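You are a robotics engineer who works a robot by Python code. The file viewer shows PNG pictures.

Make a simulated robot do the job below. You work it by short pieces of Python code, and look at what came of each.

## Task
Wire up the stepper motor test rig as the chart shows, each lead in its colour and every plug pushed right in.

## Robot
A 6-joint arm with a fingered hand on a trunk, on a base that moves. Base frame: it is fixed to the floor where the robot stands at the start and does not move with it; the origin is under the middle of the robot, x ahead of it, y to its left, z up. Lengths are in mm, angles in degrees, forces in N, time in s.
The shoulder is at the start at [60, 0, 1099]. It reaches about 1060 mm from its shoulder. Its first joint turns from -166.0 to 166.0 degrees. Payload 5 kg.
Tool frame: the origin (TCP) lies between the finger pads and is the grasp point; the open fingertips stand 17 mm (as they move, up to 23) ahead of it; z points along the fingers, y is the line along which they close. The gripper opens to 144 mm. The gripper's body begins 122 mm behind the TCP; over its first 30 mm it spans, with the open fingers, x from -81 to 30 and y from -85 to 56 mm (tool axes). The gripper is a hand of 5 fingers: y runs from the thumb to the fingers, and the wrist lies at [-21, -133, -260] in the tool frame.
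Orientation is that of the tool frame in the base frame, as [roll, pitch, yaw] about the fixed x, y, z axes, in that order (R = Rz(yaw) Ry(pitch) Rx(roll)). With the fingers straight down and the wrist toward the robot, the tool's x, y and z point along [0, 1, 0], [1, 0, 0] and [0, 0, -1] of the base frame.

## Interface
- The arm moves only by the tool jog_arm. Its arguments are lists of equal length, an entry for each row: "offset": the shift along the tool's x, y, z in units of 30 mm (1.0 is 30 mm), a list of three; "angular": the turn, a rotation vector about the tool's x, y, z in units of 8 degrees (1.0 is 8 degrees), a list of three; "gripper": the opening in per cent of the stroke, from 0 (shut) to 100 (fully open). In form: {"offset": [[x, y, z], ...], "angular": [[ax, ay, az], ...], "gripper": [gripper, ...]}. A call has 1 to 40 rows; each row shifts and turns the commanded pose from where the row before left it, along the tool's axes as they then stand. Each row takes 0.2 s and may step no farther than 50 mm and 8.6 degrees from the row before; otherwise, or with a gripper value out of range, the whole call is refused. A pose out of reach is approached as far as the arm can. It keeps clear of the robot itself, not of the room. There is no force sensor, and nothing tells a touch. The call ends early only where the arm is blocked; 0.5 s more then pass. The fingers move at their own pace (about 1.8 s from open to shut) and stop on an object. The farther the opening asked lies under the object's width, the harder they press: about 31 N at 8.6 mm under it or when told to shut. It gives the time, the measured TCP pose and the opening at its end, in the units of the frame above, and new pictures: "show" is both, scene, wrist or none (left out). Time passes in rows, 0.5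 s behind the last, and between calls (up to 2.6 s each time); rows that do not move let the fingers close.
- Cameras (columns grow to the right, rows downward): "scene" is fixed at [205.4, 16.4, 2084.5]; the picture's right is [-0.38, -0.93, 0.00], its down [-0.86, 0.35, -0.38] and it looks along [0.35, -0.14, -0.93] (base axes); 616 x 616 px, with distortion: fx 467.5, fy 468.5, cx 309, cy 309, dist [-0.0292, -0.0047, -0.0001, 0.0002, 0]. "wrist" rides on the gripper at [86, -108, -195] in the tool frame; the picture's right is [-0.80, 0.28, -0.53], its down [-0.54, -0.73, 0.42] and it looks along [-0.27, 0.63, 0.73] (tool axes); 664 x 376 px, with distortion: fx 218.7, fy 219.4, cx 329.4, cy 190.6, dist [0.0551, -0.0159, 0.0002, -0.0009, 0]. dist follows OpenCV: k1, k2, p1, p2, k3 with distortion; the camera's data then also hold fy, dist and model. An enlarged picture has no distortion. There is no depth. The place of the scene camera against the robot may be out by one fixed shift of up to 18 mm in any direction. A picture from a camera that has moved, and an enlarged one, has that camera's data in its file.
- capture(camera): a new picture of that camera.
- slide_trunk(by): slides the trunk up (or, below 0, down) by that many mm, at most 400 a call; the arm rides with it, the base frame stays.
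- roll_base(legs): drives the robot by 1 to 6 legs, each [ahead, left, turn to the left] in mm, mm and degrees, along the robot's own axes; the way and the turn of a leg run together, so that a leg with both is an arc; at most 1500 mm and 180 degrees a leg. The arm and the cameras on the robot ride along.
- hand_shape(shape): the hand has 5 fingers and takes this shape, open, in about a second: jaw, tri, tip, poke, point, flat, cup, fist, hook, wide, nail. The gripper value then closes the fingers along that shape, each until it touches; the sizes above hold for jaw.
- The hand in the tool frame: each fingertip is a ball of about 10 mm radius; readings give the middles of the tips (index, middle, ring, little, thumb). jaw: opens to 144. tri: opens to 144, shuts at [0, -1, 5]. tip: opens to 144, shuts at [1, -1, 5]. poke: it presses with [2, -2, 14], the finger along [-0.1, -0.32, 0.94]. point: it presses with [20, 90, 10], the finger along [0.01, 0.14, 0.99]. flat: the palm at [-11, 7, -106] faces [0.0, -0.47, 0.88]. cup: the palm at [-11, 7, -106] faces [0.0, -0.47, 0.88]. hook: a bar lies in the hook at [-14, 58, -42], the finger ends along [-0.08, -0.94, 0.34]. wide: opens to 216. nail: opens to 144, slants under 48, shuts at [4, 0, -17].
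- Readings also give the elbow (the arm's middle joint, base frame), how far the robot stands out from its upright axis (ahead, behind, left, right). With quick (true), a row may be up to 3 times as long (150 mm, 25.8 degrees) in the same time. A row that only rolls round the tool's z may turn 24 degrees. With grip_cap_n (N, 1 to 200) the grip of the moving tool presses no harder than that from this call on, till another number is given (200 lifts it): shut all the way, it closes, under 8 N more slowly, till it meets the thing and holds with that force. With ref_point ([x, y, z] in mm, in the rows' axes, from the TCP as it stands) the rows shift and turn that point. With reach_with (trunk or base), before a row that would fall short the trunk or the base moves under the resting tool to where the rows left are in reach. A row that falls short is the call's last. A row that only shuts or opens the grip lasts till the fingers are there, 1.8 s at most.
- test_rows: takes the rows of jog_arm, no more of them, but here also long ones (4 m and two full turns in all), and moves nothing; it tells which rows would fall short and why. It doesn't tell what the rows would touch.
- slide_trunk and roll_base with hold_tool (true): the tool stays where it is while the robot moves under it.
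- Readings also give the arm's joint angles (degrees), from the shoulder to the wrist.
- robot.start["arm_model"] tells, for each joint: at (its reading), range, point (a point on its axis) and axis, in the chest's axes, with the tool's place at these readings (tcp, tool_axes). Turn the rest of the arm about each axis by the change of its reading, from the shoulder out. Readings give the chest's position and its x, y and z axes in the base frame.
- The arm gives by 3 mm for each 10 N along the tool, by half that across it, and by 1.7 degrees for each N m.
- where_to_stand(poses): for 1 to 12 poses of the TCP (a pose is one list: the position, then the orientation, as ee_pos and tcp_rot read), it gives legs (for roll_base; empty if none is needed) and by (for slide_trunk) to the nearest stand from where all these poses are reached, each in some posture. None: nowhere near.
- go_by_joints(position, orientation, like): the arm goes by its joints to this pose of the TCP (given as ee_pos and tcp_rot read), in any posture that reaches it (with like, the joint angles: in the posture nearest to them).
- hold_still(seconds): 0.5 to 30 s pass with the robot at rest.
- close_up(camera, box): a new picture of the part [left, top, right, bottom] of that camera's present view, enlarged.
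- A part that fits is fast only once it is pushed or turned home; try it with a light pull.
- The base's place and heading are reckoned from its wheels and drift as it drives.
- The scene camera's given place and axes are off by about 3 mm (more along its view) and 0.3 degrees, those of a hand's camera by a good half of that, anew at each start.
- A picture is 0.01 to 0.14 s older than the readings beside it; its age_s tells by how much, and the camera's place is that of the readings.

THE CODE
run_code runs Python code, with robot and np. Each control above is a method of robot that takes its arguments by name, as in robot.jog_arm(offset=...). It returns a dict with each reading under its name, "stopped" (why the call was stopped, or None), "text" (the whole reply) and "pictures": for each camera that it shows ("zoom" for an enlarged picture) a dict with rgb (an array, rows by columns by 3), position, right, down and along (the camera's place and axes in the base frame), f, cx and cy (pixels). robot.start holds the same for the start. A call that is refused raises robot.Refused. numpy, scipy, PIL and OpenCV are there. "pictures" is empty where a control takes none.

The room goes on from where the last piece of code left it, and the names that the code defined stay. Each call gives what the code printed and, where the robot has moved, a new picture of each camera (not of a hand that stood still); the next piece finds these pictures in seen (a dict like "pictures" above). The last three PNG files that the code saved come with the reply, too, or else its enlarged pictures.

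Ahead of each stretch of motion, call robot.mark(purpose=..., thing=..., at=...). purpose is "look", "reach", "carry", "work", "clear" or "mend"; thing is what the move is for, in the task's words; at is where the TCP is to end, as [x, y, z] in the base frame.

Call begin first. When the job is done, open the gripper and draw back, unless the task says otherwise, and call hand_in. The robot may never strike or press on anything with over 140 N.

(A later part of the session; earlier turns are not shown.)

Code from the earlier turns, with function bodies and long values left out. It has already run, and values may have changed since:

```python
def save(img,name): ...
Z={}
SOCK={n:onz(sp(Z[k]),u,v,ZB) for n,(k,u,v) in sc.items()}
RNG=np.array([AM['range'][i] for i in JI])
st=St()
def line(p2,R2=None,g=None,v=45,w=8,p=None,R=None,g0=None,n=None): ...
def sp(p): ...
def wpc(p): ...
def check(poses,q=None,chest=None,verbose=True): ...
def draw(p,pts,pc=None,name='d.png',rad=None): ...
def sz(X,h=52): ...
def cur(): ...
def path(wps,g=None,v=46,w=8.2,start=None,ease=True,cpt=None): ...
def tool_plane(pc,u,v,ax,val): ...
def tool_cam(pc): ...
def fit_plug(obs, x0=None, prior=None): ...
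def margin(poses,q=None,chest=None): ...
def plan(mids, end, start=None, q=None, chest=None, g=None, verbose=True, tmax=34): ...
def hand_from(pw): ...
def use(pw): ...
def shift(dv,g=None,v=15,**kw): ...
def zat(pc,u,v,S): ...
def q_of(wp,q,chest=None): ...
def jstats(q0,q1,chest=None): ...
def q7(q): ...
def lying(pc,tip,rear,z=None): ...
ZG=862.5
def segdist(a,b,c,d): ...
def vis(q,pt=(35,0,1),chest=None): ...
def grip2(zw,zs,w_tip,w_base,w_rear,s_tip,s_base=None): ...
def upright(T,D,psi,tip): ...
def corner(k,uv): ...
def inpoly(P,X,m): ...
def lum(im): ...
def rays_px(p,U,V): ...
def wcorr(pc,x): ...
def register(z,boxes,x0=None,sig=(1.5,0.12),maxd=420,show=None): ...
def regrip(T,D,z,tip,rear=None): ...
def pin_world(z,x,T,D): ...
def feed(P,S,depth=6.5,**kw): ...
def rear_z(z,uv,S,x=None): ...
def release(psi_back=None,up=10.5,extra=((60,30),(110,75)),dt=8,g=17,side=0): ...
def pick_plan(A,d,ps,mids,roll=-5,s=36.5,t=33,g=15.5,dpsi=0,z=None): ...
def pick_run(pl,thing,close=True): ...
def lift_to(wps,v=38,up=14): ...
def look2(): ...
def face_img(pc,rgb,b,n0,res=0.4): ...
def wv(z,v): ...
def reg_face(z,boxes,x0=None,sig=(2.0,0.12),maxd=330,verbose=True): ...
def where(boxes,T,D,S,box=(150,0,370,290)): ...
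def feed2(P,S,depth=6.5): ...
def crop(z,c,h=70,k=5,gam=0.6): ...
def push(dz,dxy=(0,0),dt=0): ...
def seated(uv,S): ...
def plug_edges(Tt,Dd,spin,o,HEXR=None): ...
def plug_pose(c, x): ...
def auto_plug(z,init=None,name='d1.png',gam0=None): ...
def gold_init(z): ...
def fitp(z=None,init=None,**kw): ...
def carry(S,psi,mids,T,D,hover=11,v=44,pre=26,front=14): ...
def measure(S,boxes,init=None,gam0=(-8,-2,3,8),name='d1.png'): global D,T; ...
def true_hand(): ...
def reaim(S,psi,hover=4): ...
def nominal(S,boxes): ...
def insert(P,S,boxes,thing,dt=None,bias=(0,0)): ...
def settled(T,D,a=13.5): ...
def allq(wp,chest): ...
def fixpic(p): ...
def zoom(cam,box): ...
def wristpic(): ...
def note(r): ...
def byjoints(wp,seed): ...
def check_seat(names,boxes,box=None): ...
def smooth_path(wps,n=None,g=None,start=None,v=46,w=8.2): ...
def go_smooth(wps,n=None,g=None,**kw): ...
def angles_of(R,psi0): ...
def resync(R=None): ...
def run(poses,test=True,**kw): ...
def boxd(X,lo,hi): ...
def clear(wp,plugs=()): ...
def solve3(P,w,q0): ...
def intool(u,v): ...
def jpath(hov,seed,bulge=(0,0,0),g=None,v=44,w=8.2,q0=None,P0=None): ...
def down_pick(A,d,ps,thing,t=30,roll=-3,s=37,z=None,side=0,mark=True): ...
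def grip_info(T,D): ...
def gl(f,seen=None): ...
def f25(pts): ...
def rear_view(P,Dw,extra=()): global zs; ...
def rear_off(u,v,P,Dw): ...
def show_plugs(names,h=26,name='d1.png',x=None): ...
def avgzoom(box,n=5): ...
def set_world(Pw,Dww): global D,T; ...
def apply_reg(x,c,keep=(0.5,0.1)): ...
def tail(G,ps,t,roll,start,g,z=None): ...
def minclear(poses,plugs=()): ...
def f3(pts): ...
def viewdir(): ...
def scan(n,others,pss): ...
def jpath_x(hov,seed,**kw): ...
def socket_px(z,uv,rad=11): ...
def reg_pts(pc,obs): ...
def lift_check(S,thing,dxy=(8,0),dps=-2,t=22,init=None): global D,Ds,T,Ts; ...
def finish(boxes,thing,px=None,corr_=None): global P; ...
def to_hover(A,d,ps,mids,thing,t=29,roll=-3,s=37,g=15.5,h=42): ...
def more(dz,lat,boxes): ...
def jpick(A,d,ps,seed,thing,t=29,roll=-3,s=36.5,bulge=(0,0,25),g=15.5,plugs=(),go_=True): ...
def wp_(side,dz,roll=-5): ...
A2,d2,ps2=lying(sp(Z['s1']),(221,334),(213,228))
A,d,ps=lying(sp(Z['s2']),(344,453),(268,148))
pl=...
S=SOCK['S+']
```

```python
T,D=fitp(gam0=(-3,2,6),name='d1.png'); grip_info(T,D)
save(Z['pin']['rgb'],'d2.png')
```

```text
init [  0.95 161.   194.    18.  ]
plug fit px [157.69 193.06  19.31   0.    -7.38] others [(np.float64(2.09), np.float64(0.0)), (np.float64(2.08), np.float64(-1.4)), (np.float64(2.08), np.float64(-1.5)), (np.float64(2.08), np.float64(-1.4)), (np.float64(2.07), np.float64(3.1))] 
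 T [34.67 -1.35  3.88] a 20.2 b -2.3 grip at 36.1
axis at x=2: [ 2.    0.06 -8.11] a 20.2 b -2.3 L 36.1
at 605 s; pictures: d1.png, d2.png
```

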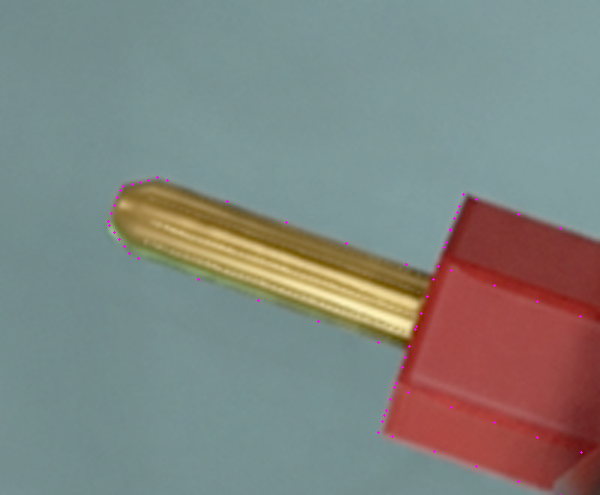

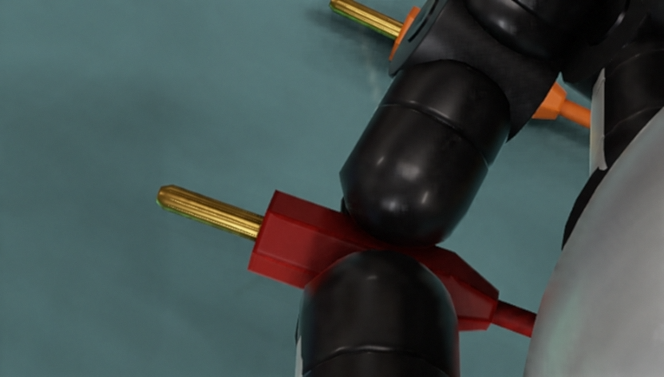

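```python
Ts,Ds=settled(T,D,14)
for psi in (145,150,155,160,165,172):
    e=upright(Ts,Ds,psi,S+[0,0,-14]); print(psi,e.round(1),clear(e,['S-','MOUT','MIN']))
print(cur())
psi=153
e=upright(Ts,Ds,psi,S+[0,0,10]); f=e.copy(); hh=np.array([np.cos(np.radians(psi)),np.sin(np.radians(psi)),0]); f[:3]+=-6*hh+[0,0,45]
for mids in ([(520,125,1020),(660,215,1075)],[(510,115,1020,172,-8,0),(660,215,1075,168,-50,0)],[(510,115,1020,178,-8,0),(660,215,1075,175,-50,0)]):
    w=plan(mids,f)
    if w:
        p,_=path(w); check(p); print(minclear(p,['S-','MOUT','MIN']))
```

```text
145 [731.7 281.3 921.7 145.  -76.    0. ] {'sup': (11, 1), 'table': (17, 21), 'S-': (26, 4)}
150 [731.3 280.6 921.7 150.  -76.    0. ] {'sup': (12, 1), 'table': (17, 21), 'S-': (24, 4)}
155 [731.  279.8 921.7 155.  -76.    0. ] {'sup': (12, 0), 'table': (17, 21), 'S-': (21, 5)}
160 [730.8 279.1 921.7 160.  -76.    0. ] {'sup': (12, 0), 'table': (17, 21), 'S-': (17, 5)}
165 [730.6 278.3 921.7 165.  -76.    0. ] {'sup': (12, 0), 'table': (17, 21), 'S-': (13, 5)}
172 [730.5 277.2 921.7 172.  -76.    0. ] {'sup': (12, 0), 'table': (17, 21), 'S-': (6, 5)}
[431.19  94.54 912.5  171.52  22.    -2.4 ]
margin -4.8 rows 15 (2.5, 0.5) q end [-28.  28. 118.  38. -54. -80.]
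margin -14.3 rows 14 (1, 1) q end [-28.  28. 118.  38. -54. -80.]
margin -4.0 rows 15 (1, 1) q end [-28.  28. 118.  38. -54. -80.]
at 605 s; pictures: none, as the robot has not moved
```

```python
print(RNG)
w=[(510,115,1020,178,-8,0),(660,215,1075,175,-50,0),f]
p,_=path(w); ok,Q=check(p); print(Q.round())
```

```text
[[-164.  164.]
 [ -84.  118.]
 [   2.  147.]
 [-164.  164.]
 [-164.  164.]
 [-172.  172.]]
rows 15 ok True maxerr 0.0 min [ -28.    1.  116. -117.  -85.  -80.] max [ 13.  28. 123.  38. -27.  93.] end [-28.  28. 118.  38. -54. -80.] sing 46 maxstep 36
[[  13.   20.  116. -116.  -85.   93.]
 [  11.   15.  116. -117.  -83.   90.]
 [  10.   10.  116. -117.  -81.   87.]
 [   9.    6.  116. -116.  -77.   82.]
 [   8.    4.  117. -115.  -71.   76.]
 [   6.    2.  118. -113.  -64.   69.]
 [   3.    1.  119. -111.  -56.   61.]
 [  -0.    1.  119. -106.  -47.   52.]
 [  -4.    2.  120.  -98.  -39.   38.]
 [  -7.    4.  121.  -82.  -31.   17.]
 [ -11.    6.  122.  -54.  -27.  -13.]
 [ -16.   11.  123.  -18.  -29.  -47.]
 [ -21.   17.  122.   10.  -38.  -68.]
 [ -26.   24.  120.   30.  -49.  -78.]
 [ -28.   28.  118.   38.  -54.  -80.]]
at 605 s; pictures: none, as the robot has not moved
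```

```python
psi=155
e=upright(Ts,Ds,psi,S+[0,0,10]); f=e.copy(); hh=np.array([np.cos(np.radians(psi)),np.sin(np.radians(psi)),0]); f[:3]+=-6*hh+[0,0,42]
for mids in ([(510,115,1020,180,-8,0),(655,215,1070,180,-52,0)],[(510,115,1020,183,-10,0),(650,215,1060,183,-56,0)],[(510,125,1010,180,-10,0),(650,235,1050,178,-56,0)]):
  for v,w_ in ((44,8.2),(36,6.8)):
    p,_=path(list(mids)+[f],v=v,w=w_); check(p); print(minclear(p,['S-','MOUT','MIN']))
```

```text
rows 15 ok True maxerr 0.0 min [ -27.    1.  115. -117.  -85.  -78.] max [ 13.  28. 124.  33. -35.  93.] end [-27.  28. 118.  33. -54. -78.] sing 58 maxstep 30
{}
rows 18 ok True maxerr 0.0 min [ -27.    1.  115. -117.  -85.  -78.] max [ 13.  28. 124.  33. -34.  93.] end [-27.  28. 118.  33. -54. -78.] sing 58 maxstep 25
{}
rows 16 ok True maxerr 0.0 min [ -27.    1.  115. -117.  -85.  -78.] max [ 13.  28. 126.  33. -40.  92.] end [-27.  28. 118.  33. -54. -78.] sing 67 maxstep 26
{}
rows 19 ok True maxerr 0.0 min [ -27.    1.  115. -117.  -85.  -78.] max [ 13.  28. 126.  33. -40.  93.] end [-27.  28. 118.  33. -54. -78.] sing 67 maxstep 21
{}
rows 15 ok True maxerr 0.0 min [ -27.   -0.  116. -117.  -84.  -78.] max [ 12.  28. 127.  33. -35.  92.] end [-27.  28. 118.  33. -54. -78.] sing 58 maxstep 28
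{}
rows 18 ok True maxerr 0.0 min [ -27.    0.  116. -117.  -85.  -78.] max [ 13.  28. 127.  33. -34.  92.] end [-27.  28. 118.  33. -54. -78.] sing 58 maxstep 23
{}
at 605 s; pictures: none, as the robot has not moved
```

```python
mids=[(510,115,1020,183,-10,0),(650,215,1060,183,-56,0)]
p1,_=path(list(mids)+[f],v=38,w=7.2); m=e.copy(); m[2]+=6
p2,end=path([m,e],start=f,v=11,ease=False); p2=p2[:-1]+line(p2[-1][0],p=p2[-2][0],R=p2[-1][1],n=2)
ok,Q=check(p1+p2); assert ok
r=run(p1+p2+[p2[-1]]); st.psi,st.t,st.roll=end[3:]
boxes=['sup','met']
P,Dw=measure(S,boxes,gam0=(-2,2,5,8)); rear_view(P,Dw)
```

```text
rows 23 ok True maxerr 0.0 min [ -27.    1.  115. -117.  -85.  -78.] max [ 13.  33. 126.  35. -40.  93.] end [-27.  33. 118.  35. -60. -74.] sing 67 maxstep 23
t 611.2 stop None pos [746.4, 295.3, 945.0] err [ 0.73  1.13 -0.4 ] rot err [-0.26 -0.1   0.13] w 0.8 q [-27.0, 33.0, 118.0, 34.0, -61.0, -74.0] tips [5.0, 8.8, -14.4] [3.8, -14.1, -17.6]
face [-1.55 -0.76  1.74  0.02  0.07 -0.03] sd [0.24 0.39 0.2 ] ['sup ncc 0.99']
init [  1. 162. 175.  22.]
plug fit px [162.74 174.12  24.46   4.46   1.69] others [(np.float64(1.99), np.float64(4.5)), (np.float64(1.99), np.float64(4.5)), (np.float64(1.99), np.float64(4.5)), (np.float64(1.99), np.float64(4.5)), (np.float64(1.99), np.float64(4.4))] 
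 T [36.07 -0.13  0.43] a 13.8 b 0.0 grip at 35.4
tip - socket [-0.49 -2.46 10.84] dir [-0. -0. -1.] hand-cmd [ 0.71 -0.96 -1.38]
rear predicted px [[303.9 310.1]]
at 611 s; pictures: scene, wrist, d1.png, d2.png
```

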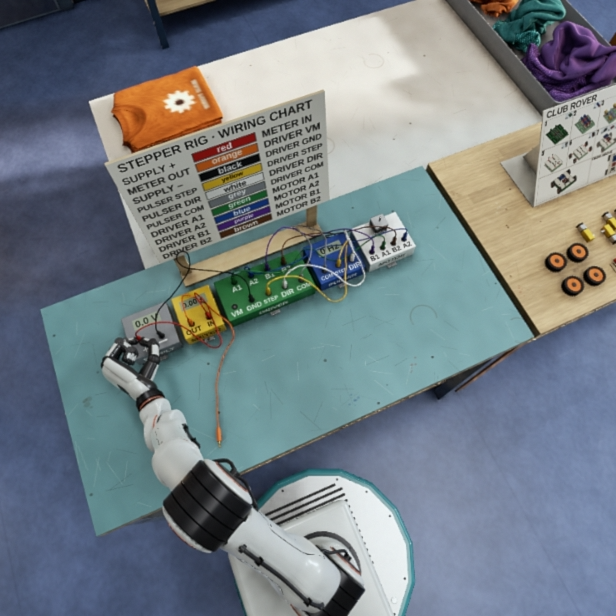

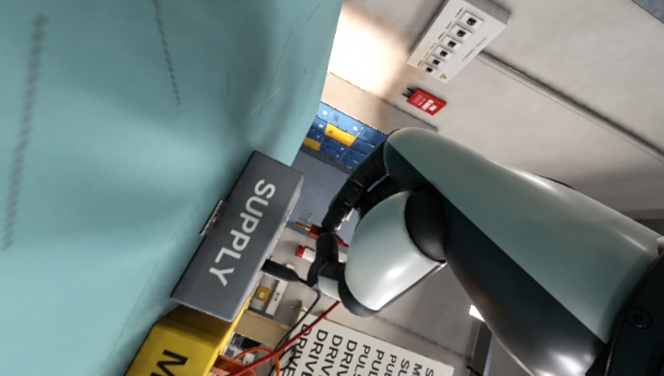

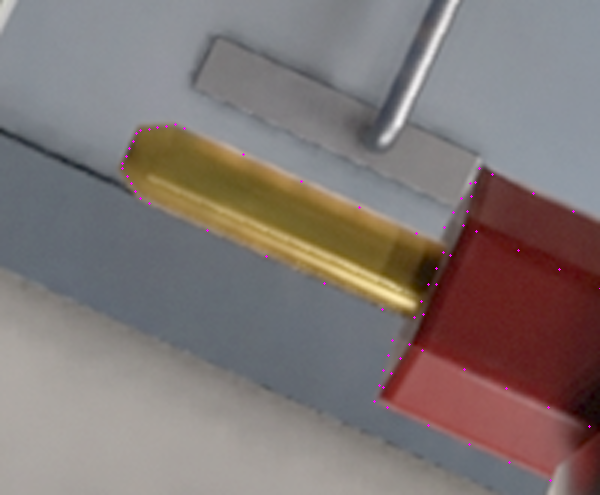

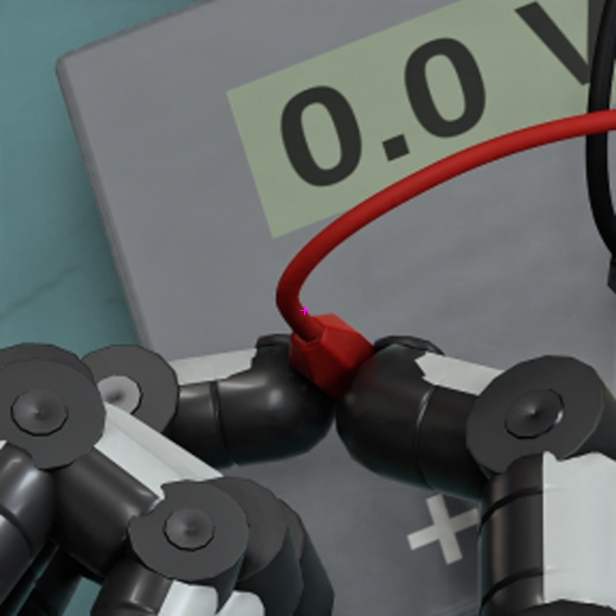

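```python
ok=finish(boxes,'red lead',px=(311,333))
Z['s1']=sz(np.array([720,150,890]),55); save(Z['s1']['rgb'],'d2.png')
```

```text
rear seen - fit [-4.36 -0.09  0.  ]
along -4.4 across 0.2
[-3.96 -2.67 10.84]
t 612.9 stop None pos [751.2, 296.3, 929.1] err [ 1.59 -0.63  1.03] rot err [-0.17 -0.14  0.11] w 0.0 q [-27.0, 36.0, 117.0, 34.0, -62.0, -73.0] tips [5.5, 8.8, -13.9] [3.8, -14.1, -17.6]
nominal tip [ 1.34 -0.63 -4.81] hand-cmd [ 3.26 -1.8   2.46]
t 615.0 stop None pos [750.2, 296.3, 913.6] err [ 1.28 -0.93 12.49] rot err [ 0.14 -0.73  0.04] w 0.1 q [-27.0, 38.0, 116.0, 34.0, -61.0, -71.0] tips [5.0, 9.9, -14.5] [-1.1, -14.4, -18.4]
nominal tip [ -0.71   0.66 -20.13] hand-cmd [ 2.02 -1.38 12.04]
rear px if home [514. 329.] 1 mm short [520. 331.] cam z 884
True
at 615 s; pictures: scene, wrist, d1.png, d2.png
```

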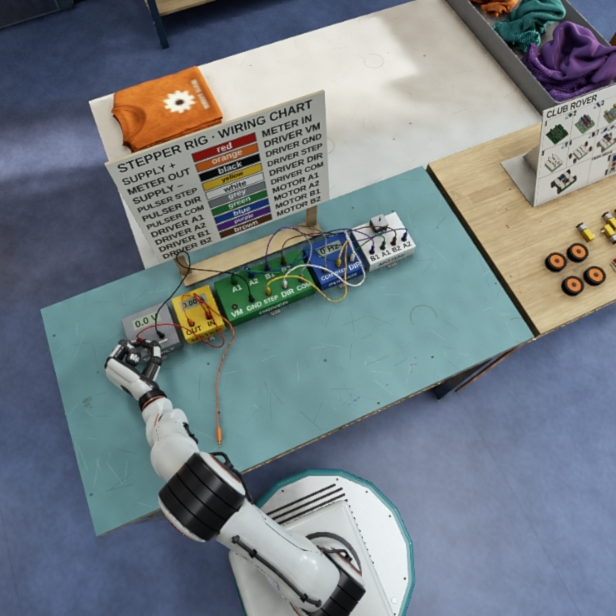

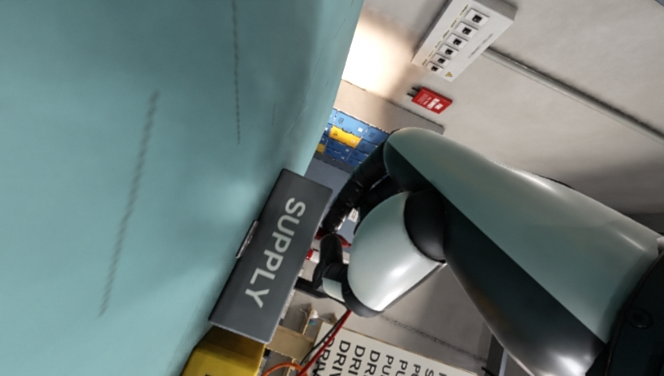

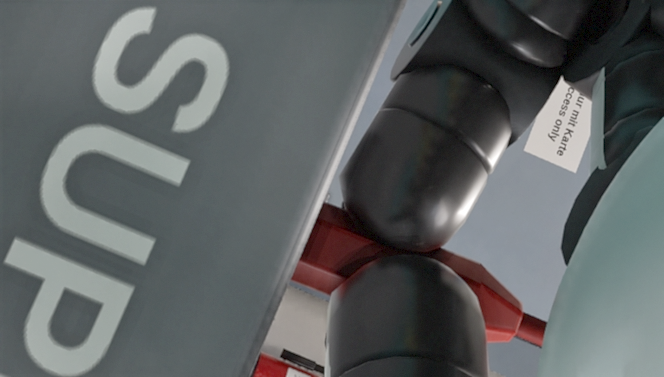

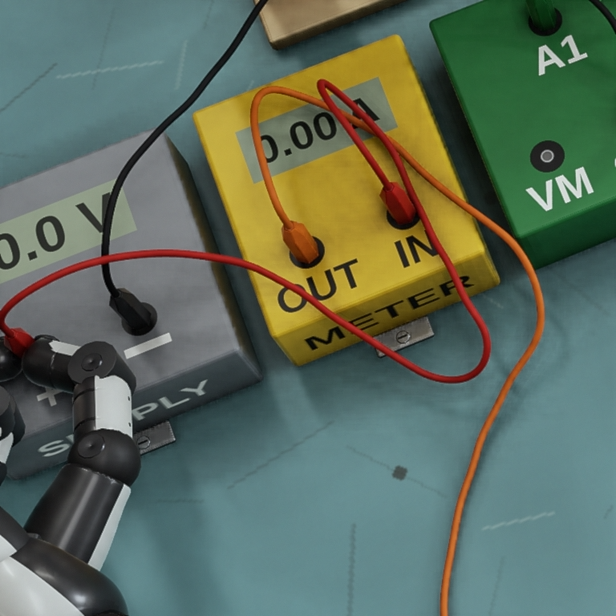

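```python
c=cur(); hh=np.array([np.cos(np.radians(c[3])),np.sin(np.radians(c[3])),0])
robot.mark(purpose='clear',thing='red lead',at=[float(v) for v in st.p+110*hh+[0,0,87]])
r=release(up=12.5,side=0)
check_seat(['S+'],['sup'])
Z['s2']=sz(A2-25*d2,20); save(Z['s2']['rgb'],'d2.png')
print(cur())
```

```text
t 617.9 stop None pos [648.0, 344.7, 986.7] err [-0.07  2.61  1.05] rot err [-0.1  -0.5  -0.12] w 24.7 q [-38.0, 17.0, 127.0, 48.0, -46.0, -84.0] tips [3.5, 23.3, -15.8] [2.5, -23.1, -17.7]
[634.63 329.31 989.19 155.   -65.5    0.  ]
at 618 s; pictures: scene, wrist, d1.png, d2.png
```

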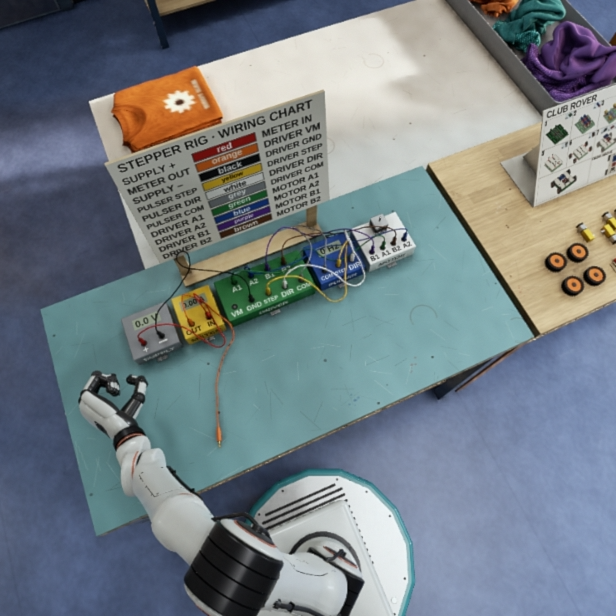

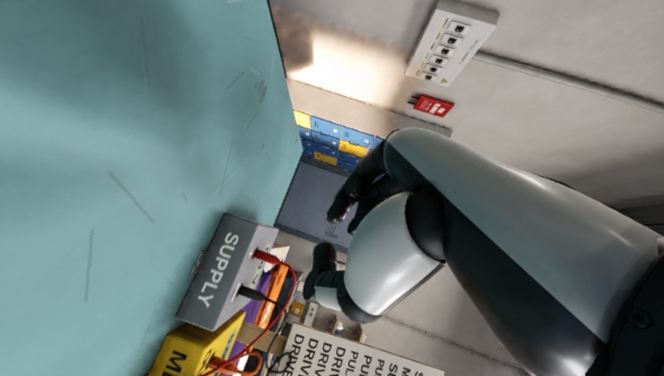

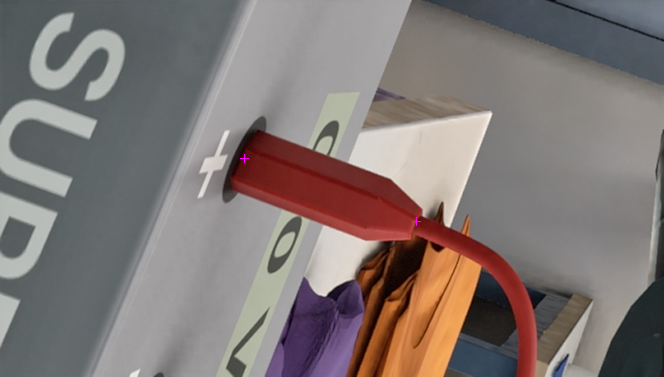

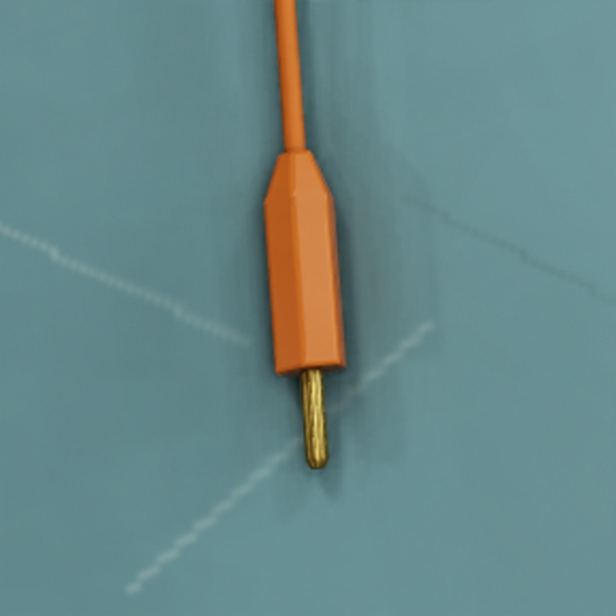

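```python
A,d,ps=lying(sp(Z['s2']),(317,468),(294,153))
for mids in ([(590,290,1000,175,-52,0),(500,215,970,176,-12,-2)],[(595,290,1000,178,-58,0),(505,215,970,180,-18,-2)],[(590,280,995,172,-50,0),(500,205,960,172,-8,-2)]):
    G=A-36.5*d; hov=[G[0],G[1],ZG+38,ps,29,-3]
    for v,w_ in ((46,8.2),(40,7.2)):
        p,_=path(list(mids)+[hov],g=15.5,v=v,w=w_); check(p); print(minclear(p,['S-','S+','MOUT','MIN']))
```

```text
tip [413.78 178.9  854.5 ] psi 166.1 len 52.0
rows 15 ok True maxerr 0.0 min [ -35.   -0.  113. -112.  -83.  -79.] max [  6.  29. 135.  37. -26. 102.] end [   6.   29.  113. -109.  -83.  102.] sing 44 maxstep 30
{}
rows 16 ok True maxerr 0.0 min [ -35.   -0.  113. -112.  -83.  -79.] max [  6.  29. 135.  38. -26. 102.] end [   6.   29.  113. -109.  -83.  102.] sing 44 maxstep 29
{}
rows 15 ok True maxerr 0.0 min [ -35.   -0.  113. -113.  -83.  -78.] max [  6.  29. 137.  36. -33. 102.] end [   6.   29.  113. -109.  -83.  102.] sing 54 maxstep 27
{}
rows 17 ok True maxerr 0.0 min [ -35.   -0.  113. -113.  -83.  -79.] max [  6.  29. 137.  37. -33. 102.] end [   6.   29.  113. -109.  -83.  102.] sing 53 maxstep 25
{}
rows 14 ok True maxerr 0.0 min [ -34.    0.  113. -112.  -83.  -78.] max [  6.  29. 135.  36. -23. 102.] end [   6.   29.  113. -109.  -83.  102.] sing 39 maxstep 32
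{}
rows 16 ok True maxerr 0.0 min [ -35.    0.  113. -112.  -83.  -79.] max [  6.  29. 135.  38. -23. 102.] end [   6.   29.  113. -109.  -83.  102.] sing 40 maxstep 29
{}
at 618 s; pictures: none, as the robot has not moved
```

```python
mids=[(595,290,1000,178,-58,0),(505,215,970,180,-18,-2)]
g=15.5
p1,_=path(mids+[hov],g=g,v=40,w=7.2); e=list(hov); e[2]=ZG; m=list(hov); m[2]=ZG+7
p2,_=path([m],g=g,start=hov,v=12,ease=False); p3,end=path([e],g=g,start=m,v=4,ease=False)
ok,Q=check(p1+p2+p3); assert ok
r=pick_run((p1+p2+p3,end,G),'orange lead')
save(Z['hw']['rgb'],'d1.png')
```

```text
rows 22 ok True maxerr 0.0 min [ -35.   -0.  112. -113.  -83.  -79.] max [  6.  33. 137.  37. -33. 102.] end [   6.   33.  112. -109.  -80.   97.] sing 53 maxstep 25
t 624.1 stop None pos [445.5, 187.9, 846.0] err [ 0.57 -0.91  0.51] rot err [-0.34 -0.19  0.08] w 2.5 q [6.0, 33.0, 112.0, -110.0, -79.0, 98.0] tips [5.2, 9.4, -15.5] [3.7, -14.6, -17.8]
at 624 s; pictures: scene, wrist, d1.png
```

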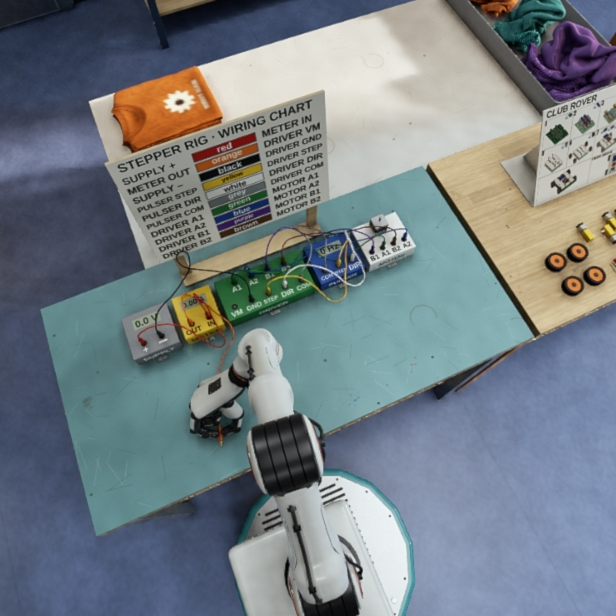

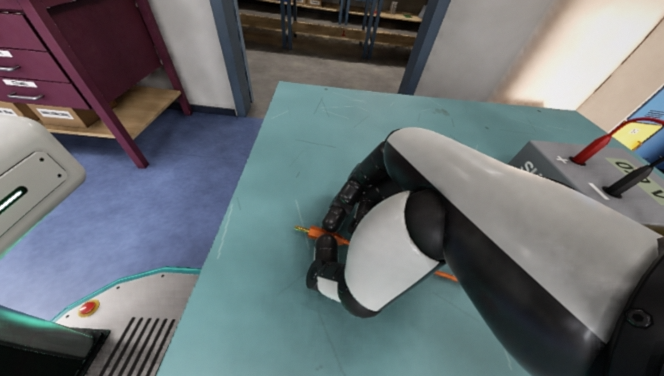

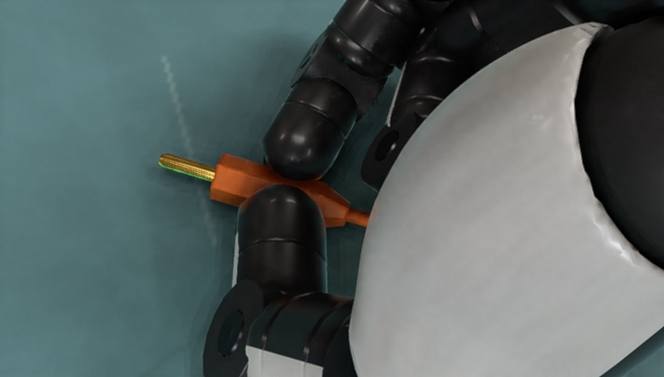

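```python
S=SOCK['VM']
print(lift_check(S,'orange lead',dxy=(10,-4),dps=2,init=(158,190,19)))
Z['s1']=sz(np.array([700,60,890]),55); save(Z['s1']['rgb'],'d2.png')
```

```text
rows 4 ok True maxerr 0.0 min [   5.   24.  113. -112.  -81.   98.] max [   6.   32.  114. -109.  -79.   99.] end [   5.   24.  114. -112.  -79.   98.] sing 128 maxstep 4
t 626.0 stop None pos [456.6, 182.2, 894.7] err [-0.34 -1.88 -0.29] rot err [ 0.06  0.   -0.37] w 0.8 q [5.0, 24.0, 114.0, -112.0, -79.0, 98.0] tips [5.2, 9.4, -15.5] [3.1, -15.0, -17.3]
plug fit px [157.04 200.22  17.79  -3.01  -9.5 ] others [(np.float64(1.96), np.float64(-3.0)), (np.float64(1.95), np.float64(-3.2)), (np.float64(1.95), np.float64(-3.2)), (np.float64(1.89), np.float64(3.1)), (np.float64(1.86), np.float64(3.1))] 
 T [33.79 -1.37  5.86] a 23.6 b -2.2 grip at 36.6
axis at x=2: [ 2.   -0.01 -8.01] a 23.6 b -2.2 L 36.6
True
at 626 s; pictures: scene, wrist, d1.png, d2.png
```

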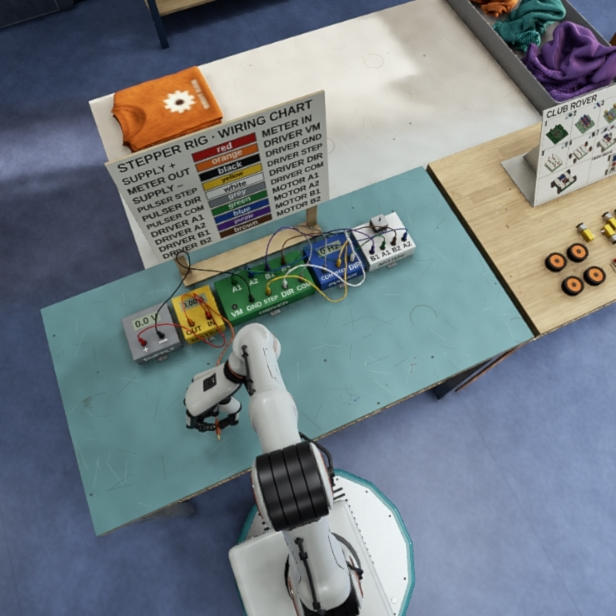

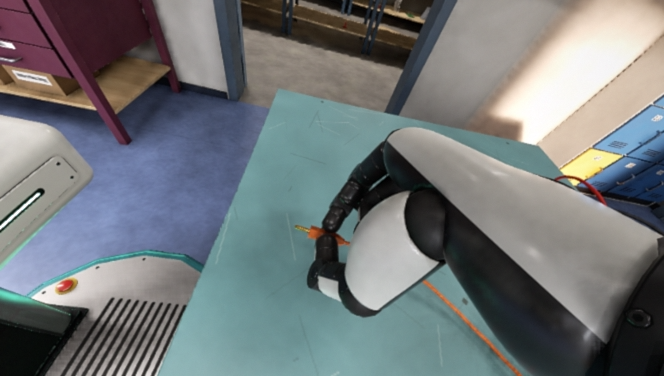

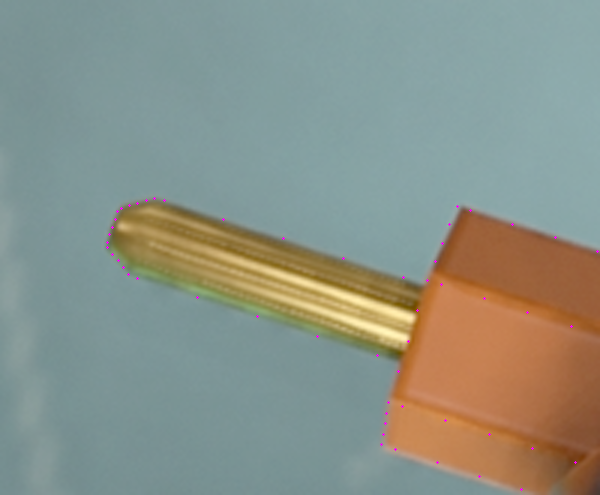

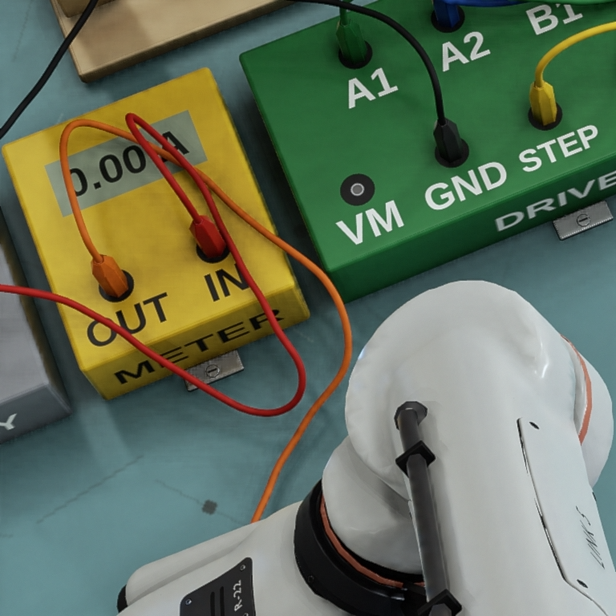

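```python
Ts,Ds=settled(T,D,14)
for psi in (162,166,170,174,178):
    e=upright(Ts,Ds,psi,S+[0,0,-16]); print(psi,e.round(1),clear(e,['GND','STEP','MIN','MOUT','A1']))
psi=171
e=upright(Ts,Ds,psi,S+[0,0,10]); f=e.copy(); hh=np.array([np.cos(np.radians(psi)),np.sin(np.radians(psi)),0]); f[:3]+=-8*hh+[0,0,45]
print(cur(),f)
for mids in ([(520,135,1010,176,-8,0),(660,60,1075,180,-54,0)],[(520,135,1010,174,-8,0),(670,55,1070,176,-54,0)]):
  for v,w_ in ((44,8.2),(38,7.2)):
    p,_=path(list(mids)+[f],v=v,w=w_); check(p); print(minclear(p,['GND','STEP','MIN','MOUT','A1']))
```

```text
162 [737.9  19.1 920.2 162.  -76.    0. ] {'met': (9, 1), 'drv': (10, 0), 'table': (16, 21), 'GND': (15, 5), 'MIN': (-8, 2)}
166 [737.8  18.4 920.2 166.  -76.    0. ] {'met': (9, 1), 'drv': (10, 0), 'table': (16, 21), 'GND': (12, 5), 'MIN': (-3, 2)}
170 [737.7  17.8 920.2 170.  -76.    0. ] {'met': (9, 1), 'drv': (10, 0), 'table': (16, 21), 'GND': (8, 5), 'MIN': (2, 2)}
174 [737.7  17.2 920.2 174.  -76.    0. ] {'met': (9, 1), 'drv': (10, 0), 'table': (16, 21), 'GND': (5, 5), 'MIN': (8, 2)}
178 [737.7  16.6 920.2 178.  -76.    0. ] {'met': (9, 1), 'drv': (10, 0), 'table': (16, 21), 'GND': (1, 5), 'MIN': (12, 1)}
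[459.21 166.15 912.5  168.12  22.    -1.8 ] [745.59  16.41 991.18 171.   -76.     0.  ]
rows 14 ok True maxerr 0.0 min [   5.    2.  115. -116.  -78.  -35.] max [ 17.  27. 121. -37. -58.  97.] end [ 16.  27. 120. -37. -67. -35.] sing 97 maxstep 18
{}
rows 16 ok True maxerr 0.0 min [   5.    2.  115. -116.  -78.  -35.] max [ 17.  27. 121. -37. -58.  97.] end [ 16.  27. 120. -37. -67. -35.] sing 97 maxstep 15
{}
rows 14 ok True maxerr 0.0 min [   5.    1.  115. -116.  -78.  -35.] max [ 16.  27. 121. -37. -53.  97.] end [ 16.  27. 120. -37. -67. -35.] sing 91 maxstep 18
{}
rows 15 ok True maxerr 0.0 min [   5.    1.  115. -116.  -78.  -35.] max [ 16.  27. 121. -37. -54.  97.] end [ 16.  27. 120. -37. -67. -35.] sing 91 maxstep 17
{}
at 626 s; pictures: none, as the robot has not moved
```

```python
psi=172.5
r=carry(S,psi,[(520,135,1010,175,-8,0),(665,58,1072,177,-54,0)],Ts,Ds,hover=10,pre=45,front=-8,v=42)
boxes=['drv','met']
P,Dw=measure(S,boxes,gam0=(-2,2,5,8)); rear_view(P,Dw)
Z['s1']=sz(np.array([730,40,900]),40); save(Z['s1']['rgb'],'d3.png')
```

```text
margin 14.1 rows 14 (1, 1) q end [ 17.  27. 119. -40. -68. -34.]
rows 20 ok True maxerr 0.0 min [   5.    1.  115. -116.  -78.  -38.] max [ 17.  33. 121. -35. -55.  97.] end [ 17.  33. 120. -35. -72. -38.] sing 93 maxstep 17
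t 631.3 stop None pos [758.6, 36.1, 947.0] err [ 0.46 -1.08  1.12] rot err [-0.27  0.23 -0.06] w 0.1 q [17.0, 32.0, 120.0, -35.0, -71.0, -39.0] tips [4.2, 8.1, -15.4] [4.1, -14.1, -17.4]
face [-1.15 -1.77 -0.35  0.09  0.18  0.05] sd [0.09 0.1  0.14] ['drv ncc 0.99', 'met ncc 0.83']
init [  0.99 160.   169.    24.  ]
plug fit px [159.02 170.31  24.57   3.13  -0.03] others [(np.float64(1.73), np.float64(3.1)), (np.float64(1.73), np.float64(3.1)), (np.float64(1.73), np.float64(3.1)), (np.float64(1.73), np.float64(3.1)), (np.float64(1.73), np.float64(3.1))] 
 T [36.66  0.45  1.08] a 14.8 b 0.6 grip at 36.3
tip - socket [-0.16 -2.22 11.  ] dir [ 0.01  0.01 -1.  ] hand-cmd [ 0.2  -0.57  1.39]
rear predicted px [[309.5 314.1]]
at 631 s; pictures: scene, wrist, d1.png, d2.png, d3.png
```

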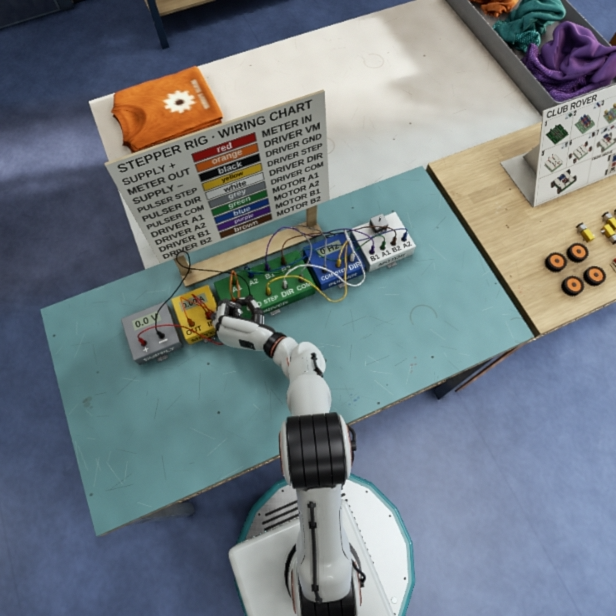

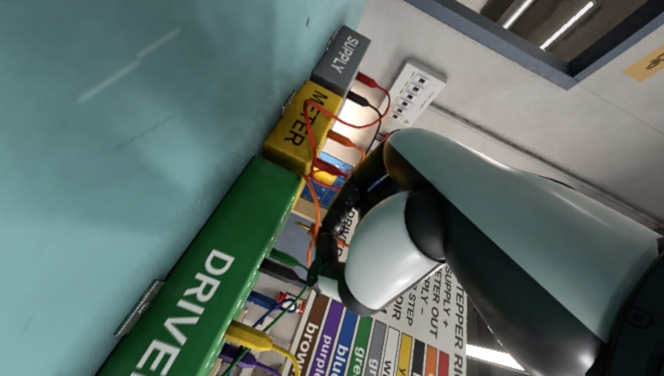

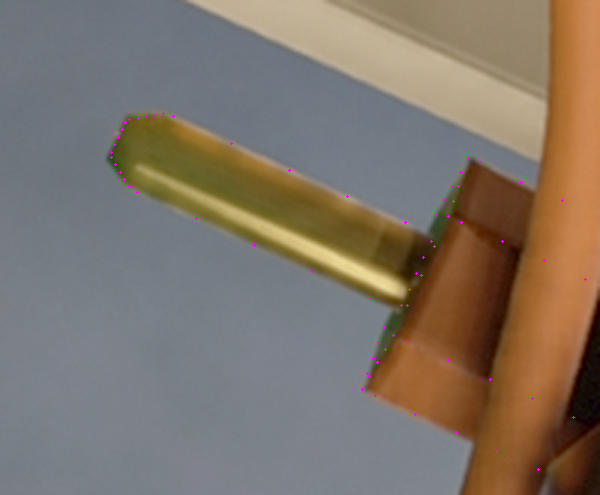

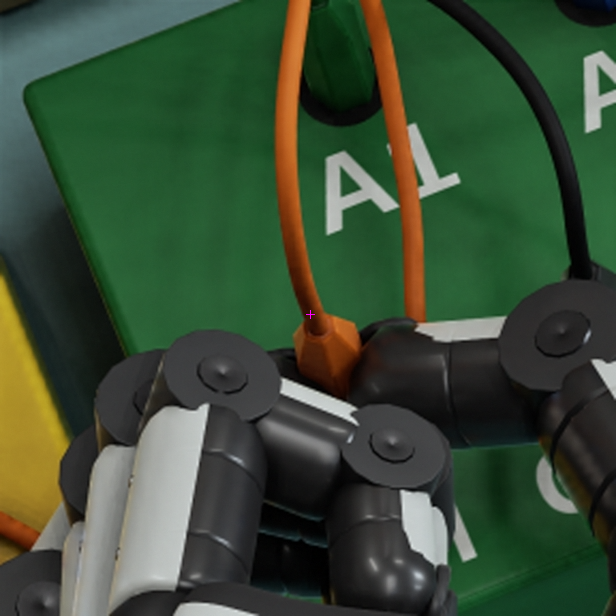

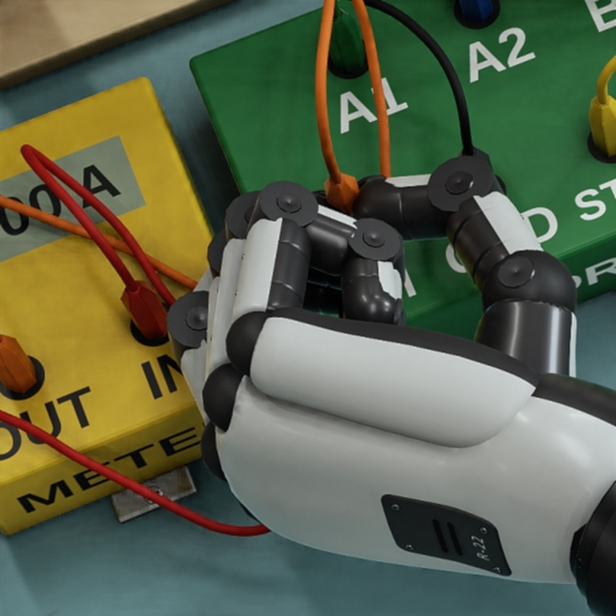

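```python
z=zoom('wrist',(250,165,400,290)); zz=dict(z); zz['rgb']=(255*(z['rgb']/255.)**0.65).astype(np.uint8); draw(zz,[S,P],wcorr(wpc(z),st.xf),'d1.png')
z2=sz(np.array([770,10,930]),24); save(z2['rgb'],'d2.png')
```

```text
at 631 s; pictures: d1.png, d2.png
```

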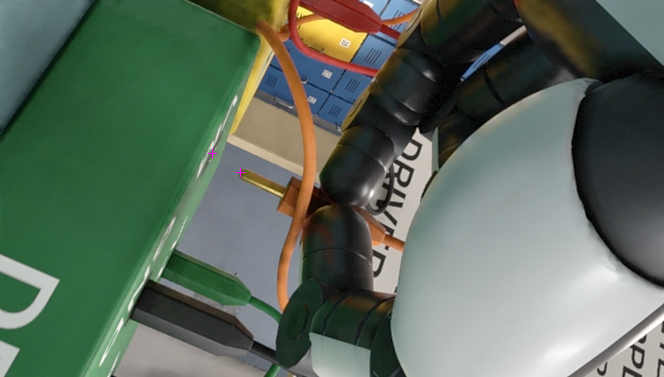

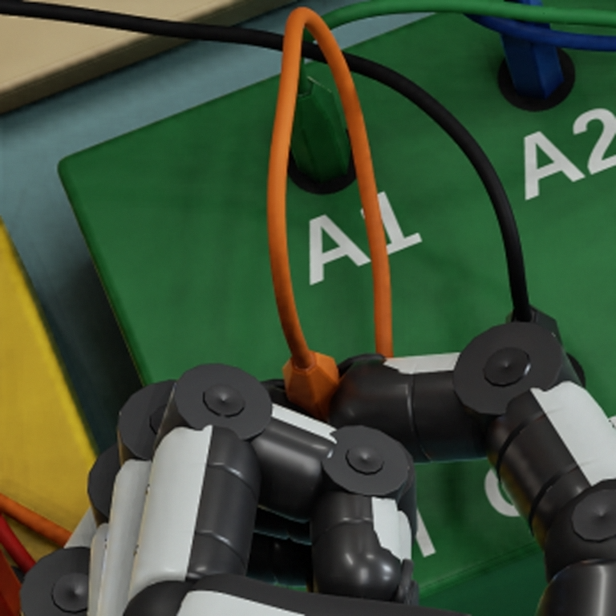

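```python
ok=finish(boxes,'orange lead',px=(320,334))
z=zoom('wrist',(250,165,400,290)); save((255*(z['rgb']/255.)**0.65).astype(np.uint8),'d2.png')
Z['s1']=sz(np.array([750,30,900]),34); save(Z['s1']['rgb'],'d3.png')
```

```text
rear seen - fit [-4.2  -0.46  0.  ]
along -4.1 across 1.0
[-3.3 -3.4 11. ]
t 633.0 stop None pos [762.7, 42.1, 931.3] err [1.37 1.45 2.92] rot err [-0.1  -0.39  0.11] w 0.0 q [16.0, 35.0, 118.0, -33.0, -73.0, -40.0] tips [11.6, 9.7, -12.9] [4.6, -12.9, -16.6]
nominal tip [ 0.13  0.18 -5.83] hand-cmd [ 0.9  -0.54  1.88]
t 635.5 stop None pos [760.9, 40.6, 912.8] err [-0.36  0.06 10.36] rot err [-0.1  -0.59  0.31] w 0.0 q [16.0, 37.0, 118.0, -35.0, -72.0, -39.0] tips [5.0, 10.0, -13.9] [-1.2, -12.6, -18.3]
nominal tip [ -1.46   0.54 -20.86] hand-cmd [-0.38 -1.46 12.99]
rear px if home [512. 330.] 1 mm short [518. 333.] cam z 885
True
at 636 s; pictures: scene, wrist, d1.png, d2.png, d3.png
```

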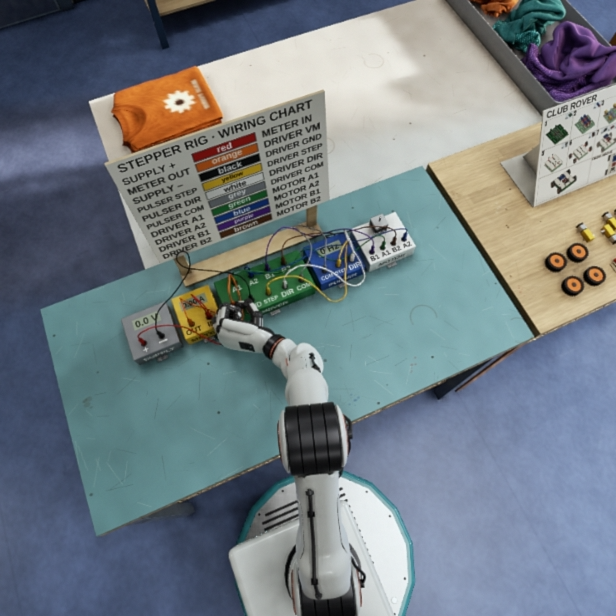

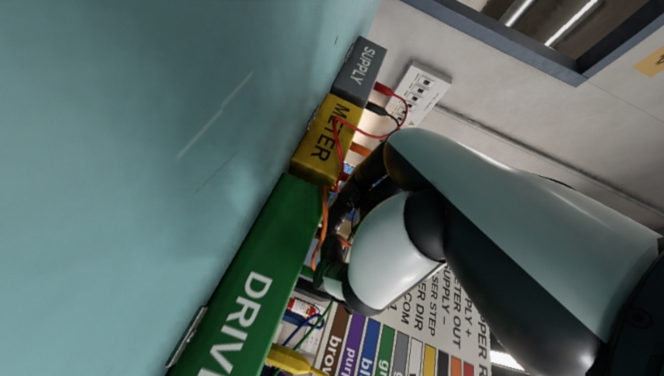

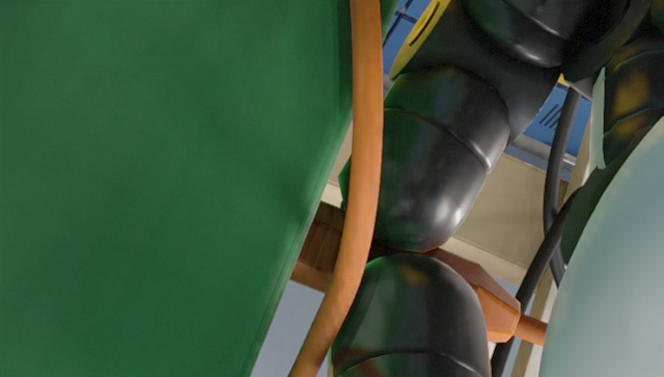

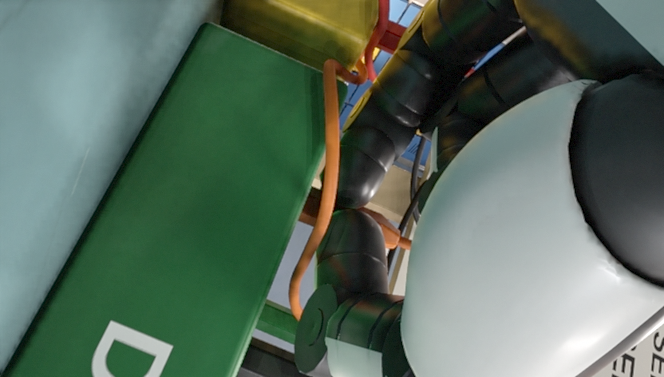

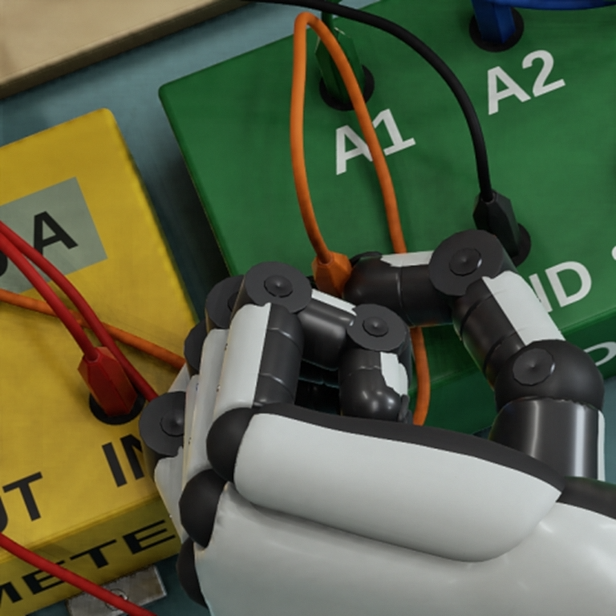

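```python
c=cur(); hh=np.array([np.cos(np.radians(c[3])),np.sin(np.radians(c[3])),0])
robot.mark(purpose='clear',thing='orange lead',at=[float(v) for v in st.p+110*hh+[0,0,87]])
r=release(up=12.5,g=15.5)
check_seat(['VM','GND'],['drv','met'])
Z['s1']=sz(np.array([760,110,900]),72); save(Z['s1']['rgb'],'d2.png')
print(cur())
```

```text
t 638.9 stop None pos [652.3, 55.3, 986.7] err [ 0.69  2.25 -0.29] rot err [-0.05 -0.4  -0.1 ] w 24.1 q [18.0, 12.0, 136.0, -48.0, -62.0, -27.0] tips [2.9, 21.9, -16.6] [2.9, -23.1, -17.1]
[631.85  35.1  990.52 172.5  -65.5    0.  ]
at 639 s; pictures: scene, wrist, d1.png, d2.png
```

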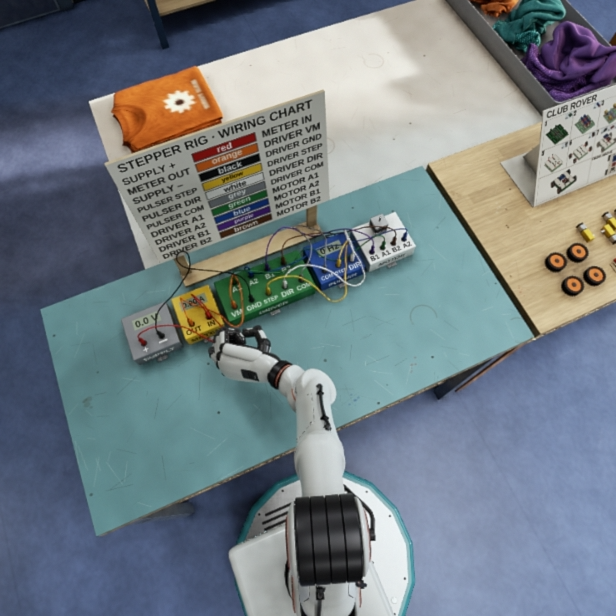

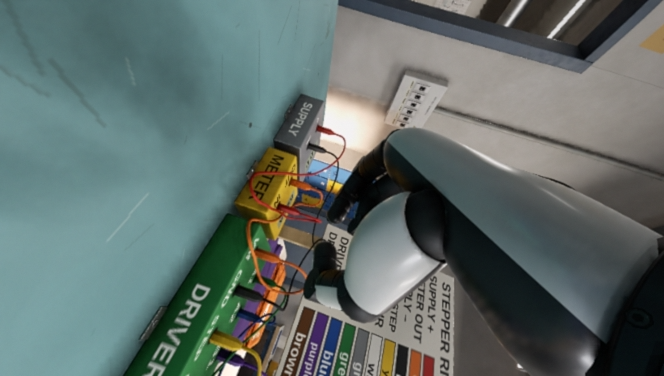

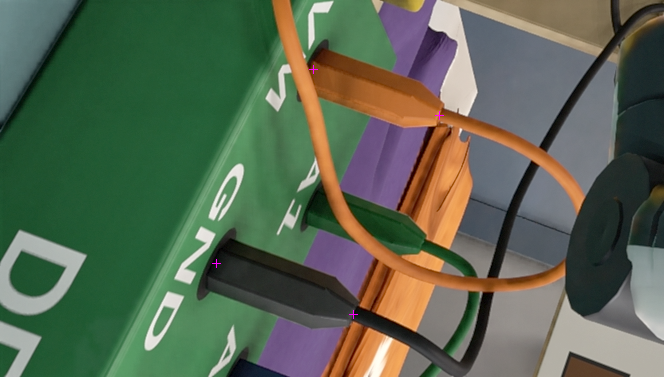

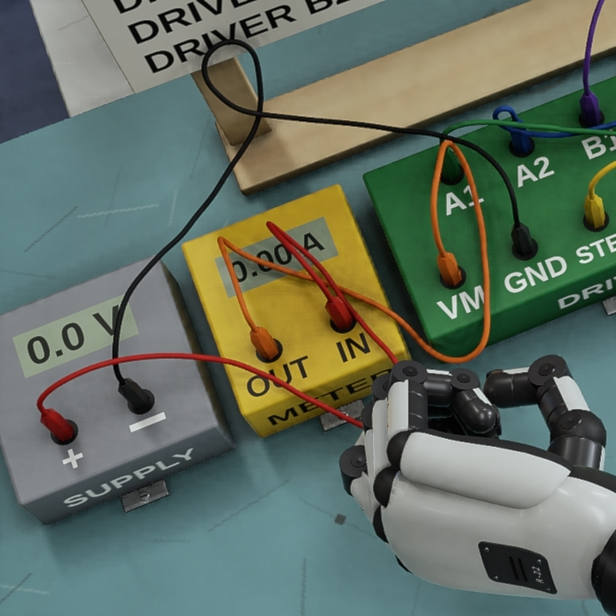

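```python
z=zoom('scene',(100,80,340,300)); save(z['rgb'],'d1.png')
z=zoom('scene',(212,215,322,325)); save(z['rgb'],'d2.png')
z=zoom('scene',(300,198,420,318)); save(z['rgb'],'d3.png')
print({k:v.round(1) for k,v in SOCK.items()})
```

```text
{'S+': array([739.5, 276.9, 899.6]), 'S-': array([740.9, 227. , 899.6]), 'MOUT': array([743.3, 142.1, 899.6]), 'MIN': array([744.7,  92.2, 899.6]), 'A1': array([817.4,  -5.9, 899.6]), 'A2': array([818.9, -55.9, 899.6]), 'B1': array([ 820.2, -105.9,  899.6]), 'B2': array([ 821.7, -156. ,  899.6]), 'VM': array([746.7,  17.2, 899.6]), 'GND': array([748. , -32.8, 899.6]), 'STEP': array([749.5, -82.8, 899.6]), 'DIR': array([ 750.9, -132.8,  899.6]), 'COM': array([ 752.3, -182.8,  899.6]), 'PCOM': array([ 754.5, -254.4,  899.6]), 'PSTEP': array([ 755.7, -297.8,  899.6]), 'PDIR': array([ 757. , -341.3,  899.6]), 'MB1': array([ 758.8, -405.5,  899.6]), 'MA1': array([ 759.8, -440.5,  899.6]), 'MB2': array([ 760.8, -475.5,  899.6]), 'MA2': array([ 761.8, -510.5,  899.6])}
at 639 s; pictures: d1.png, d2.png, d3.png
```

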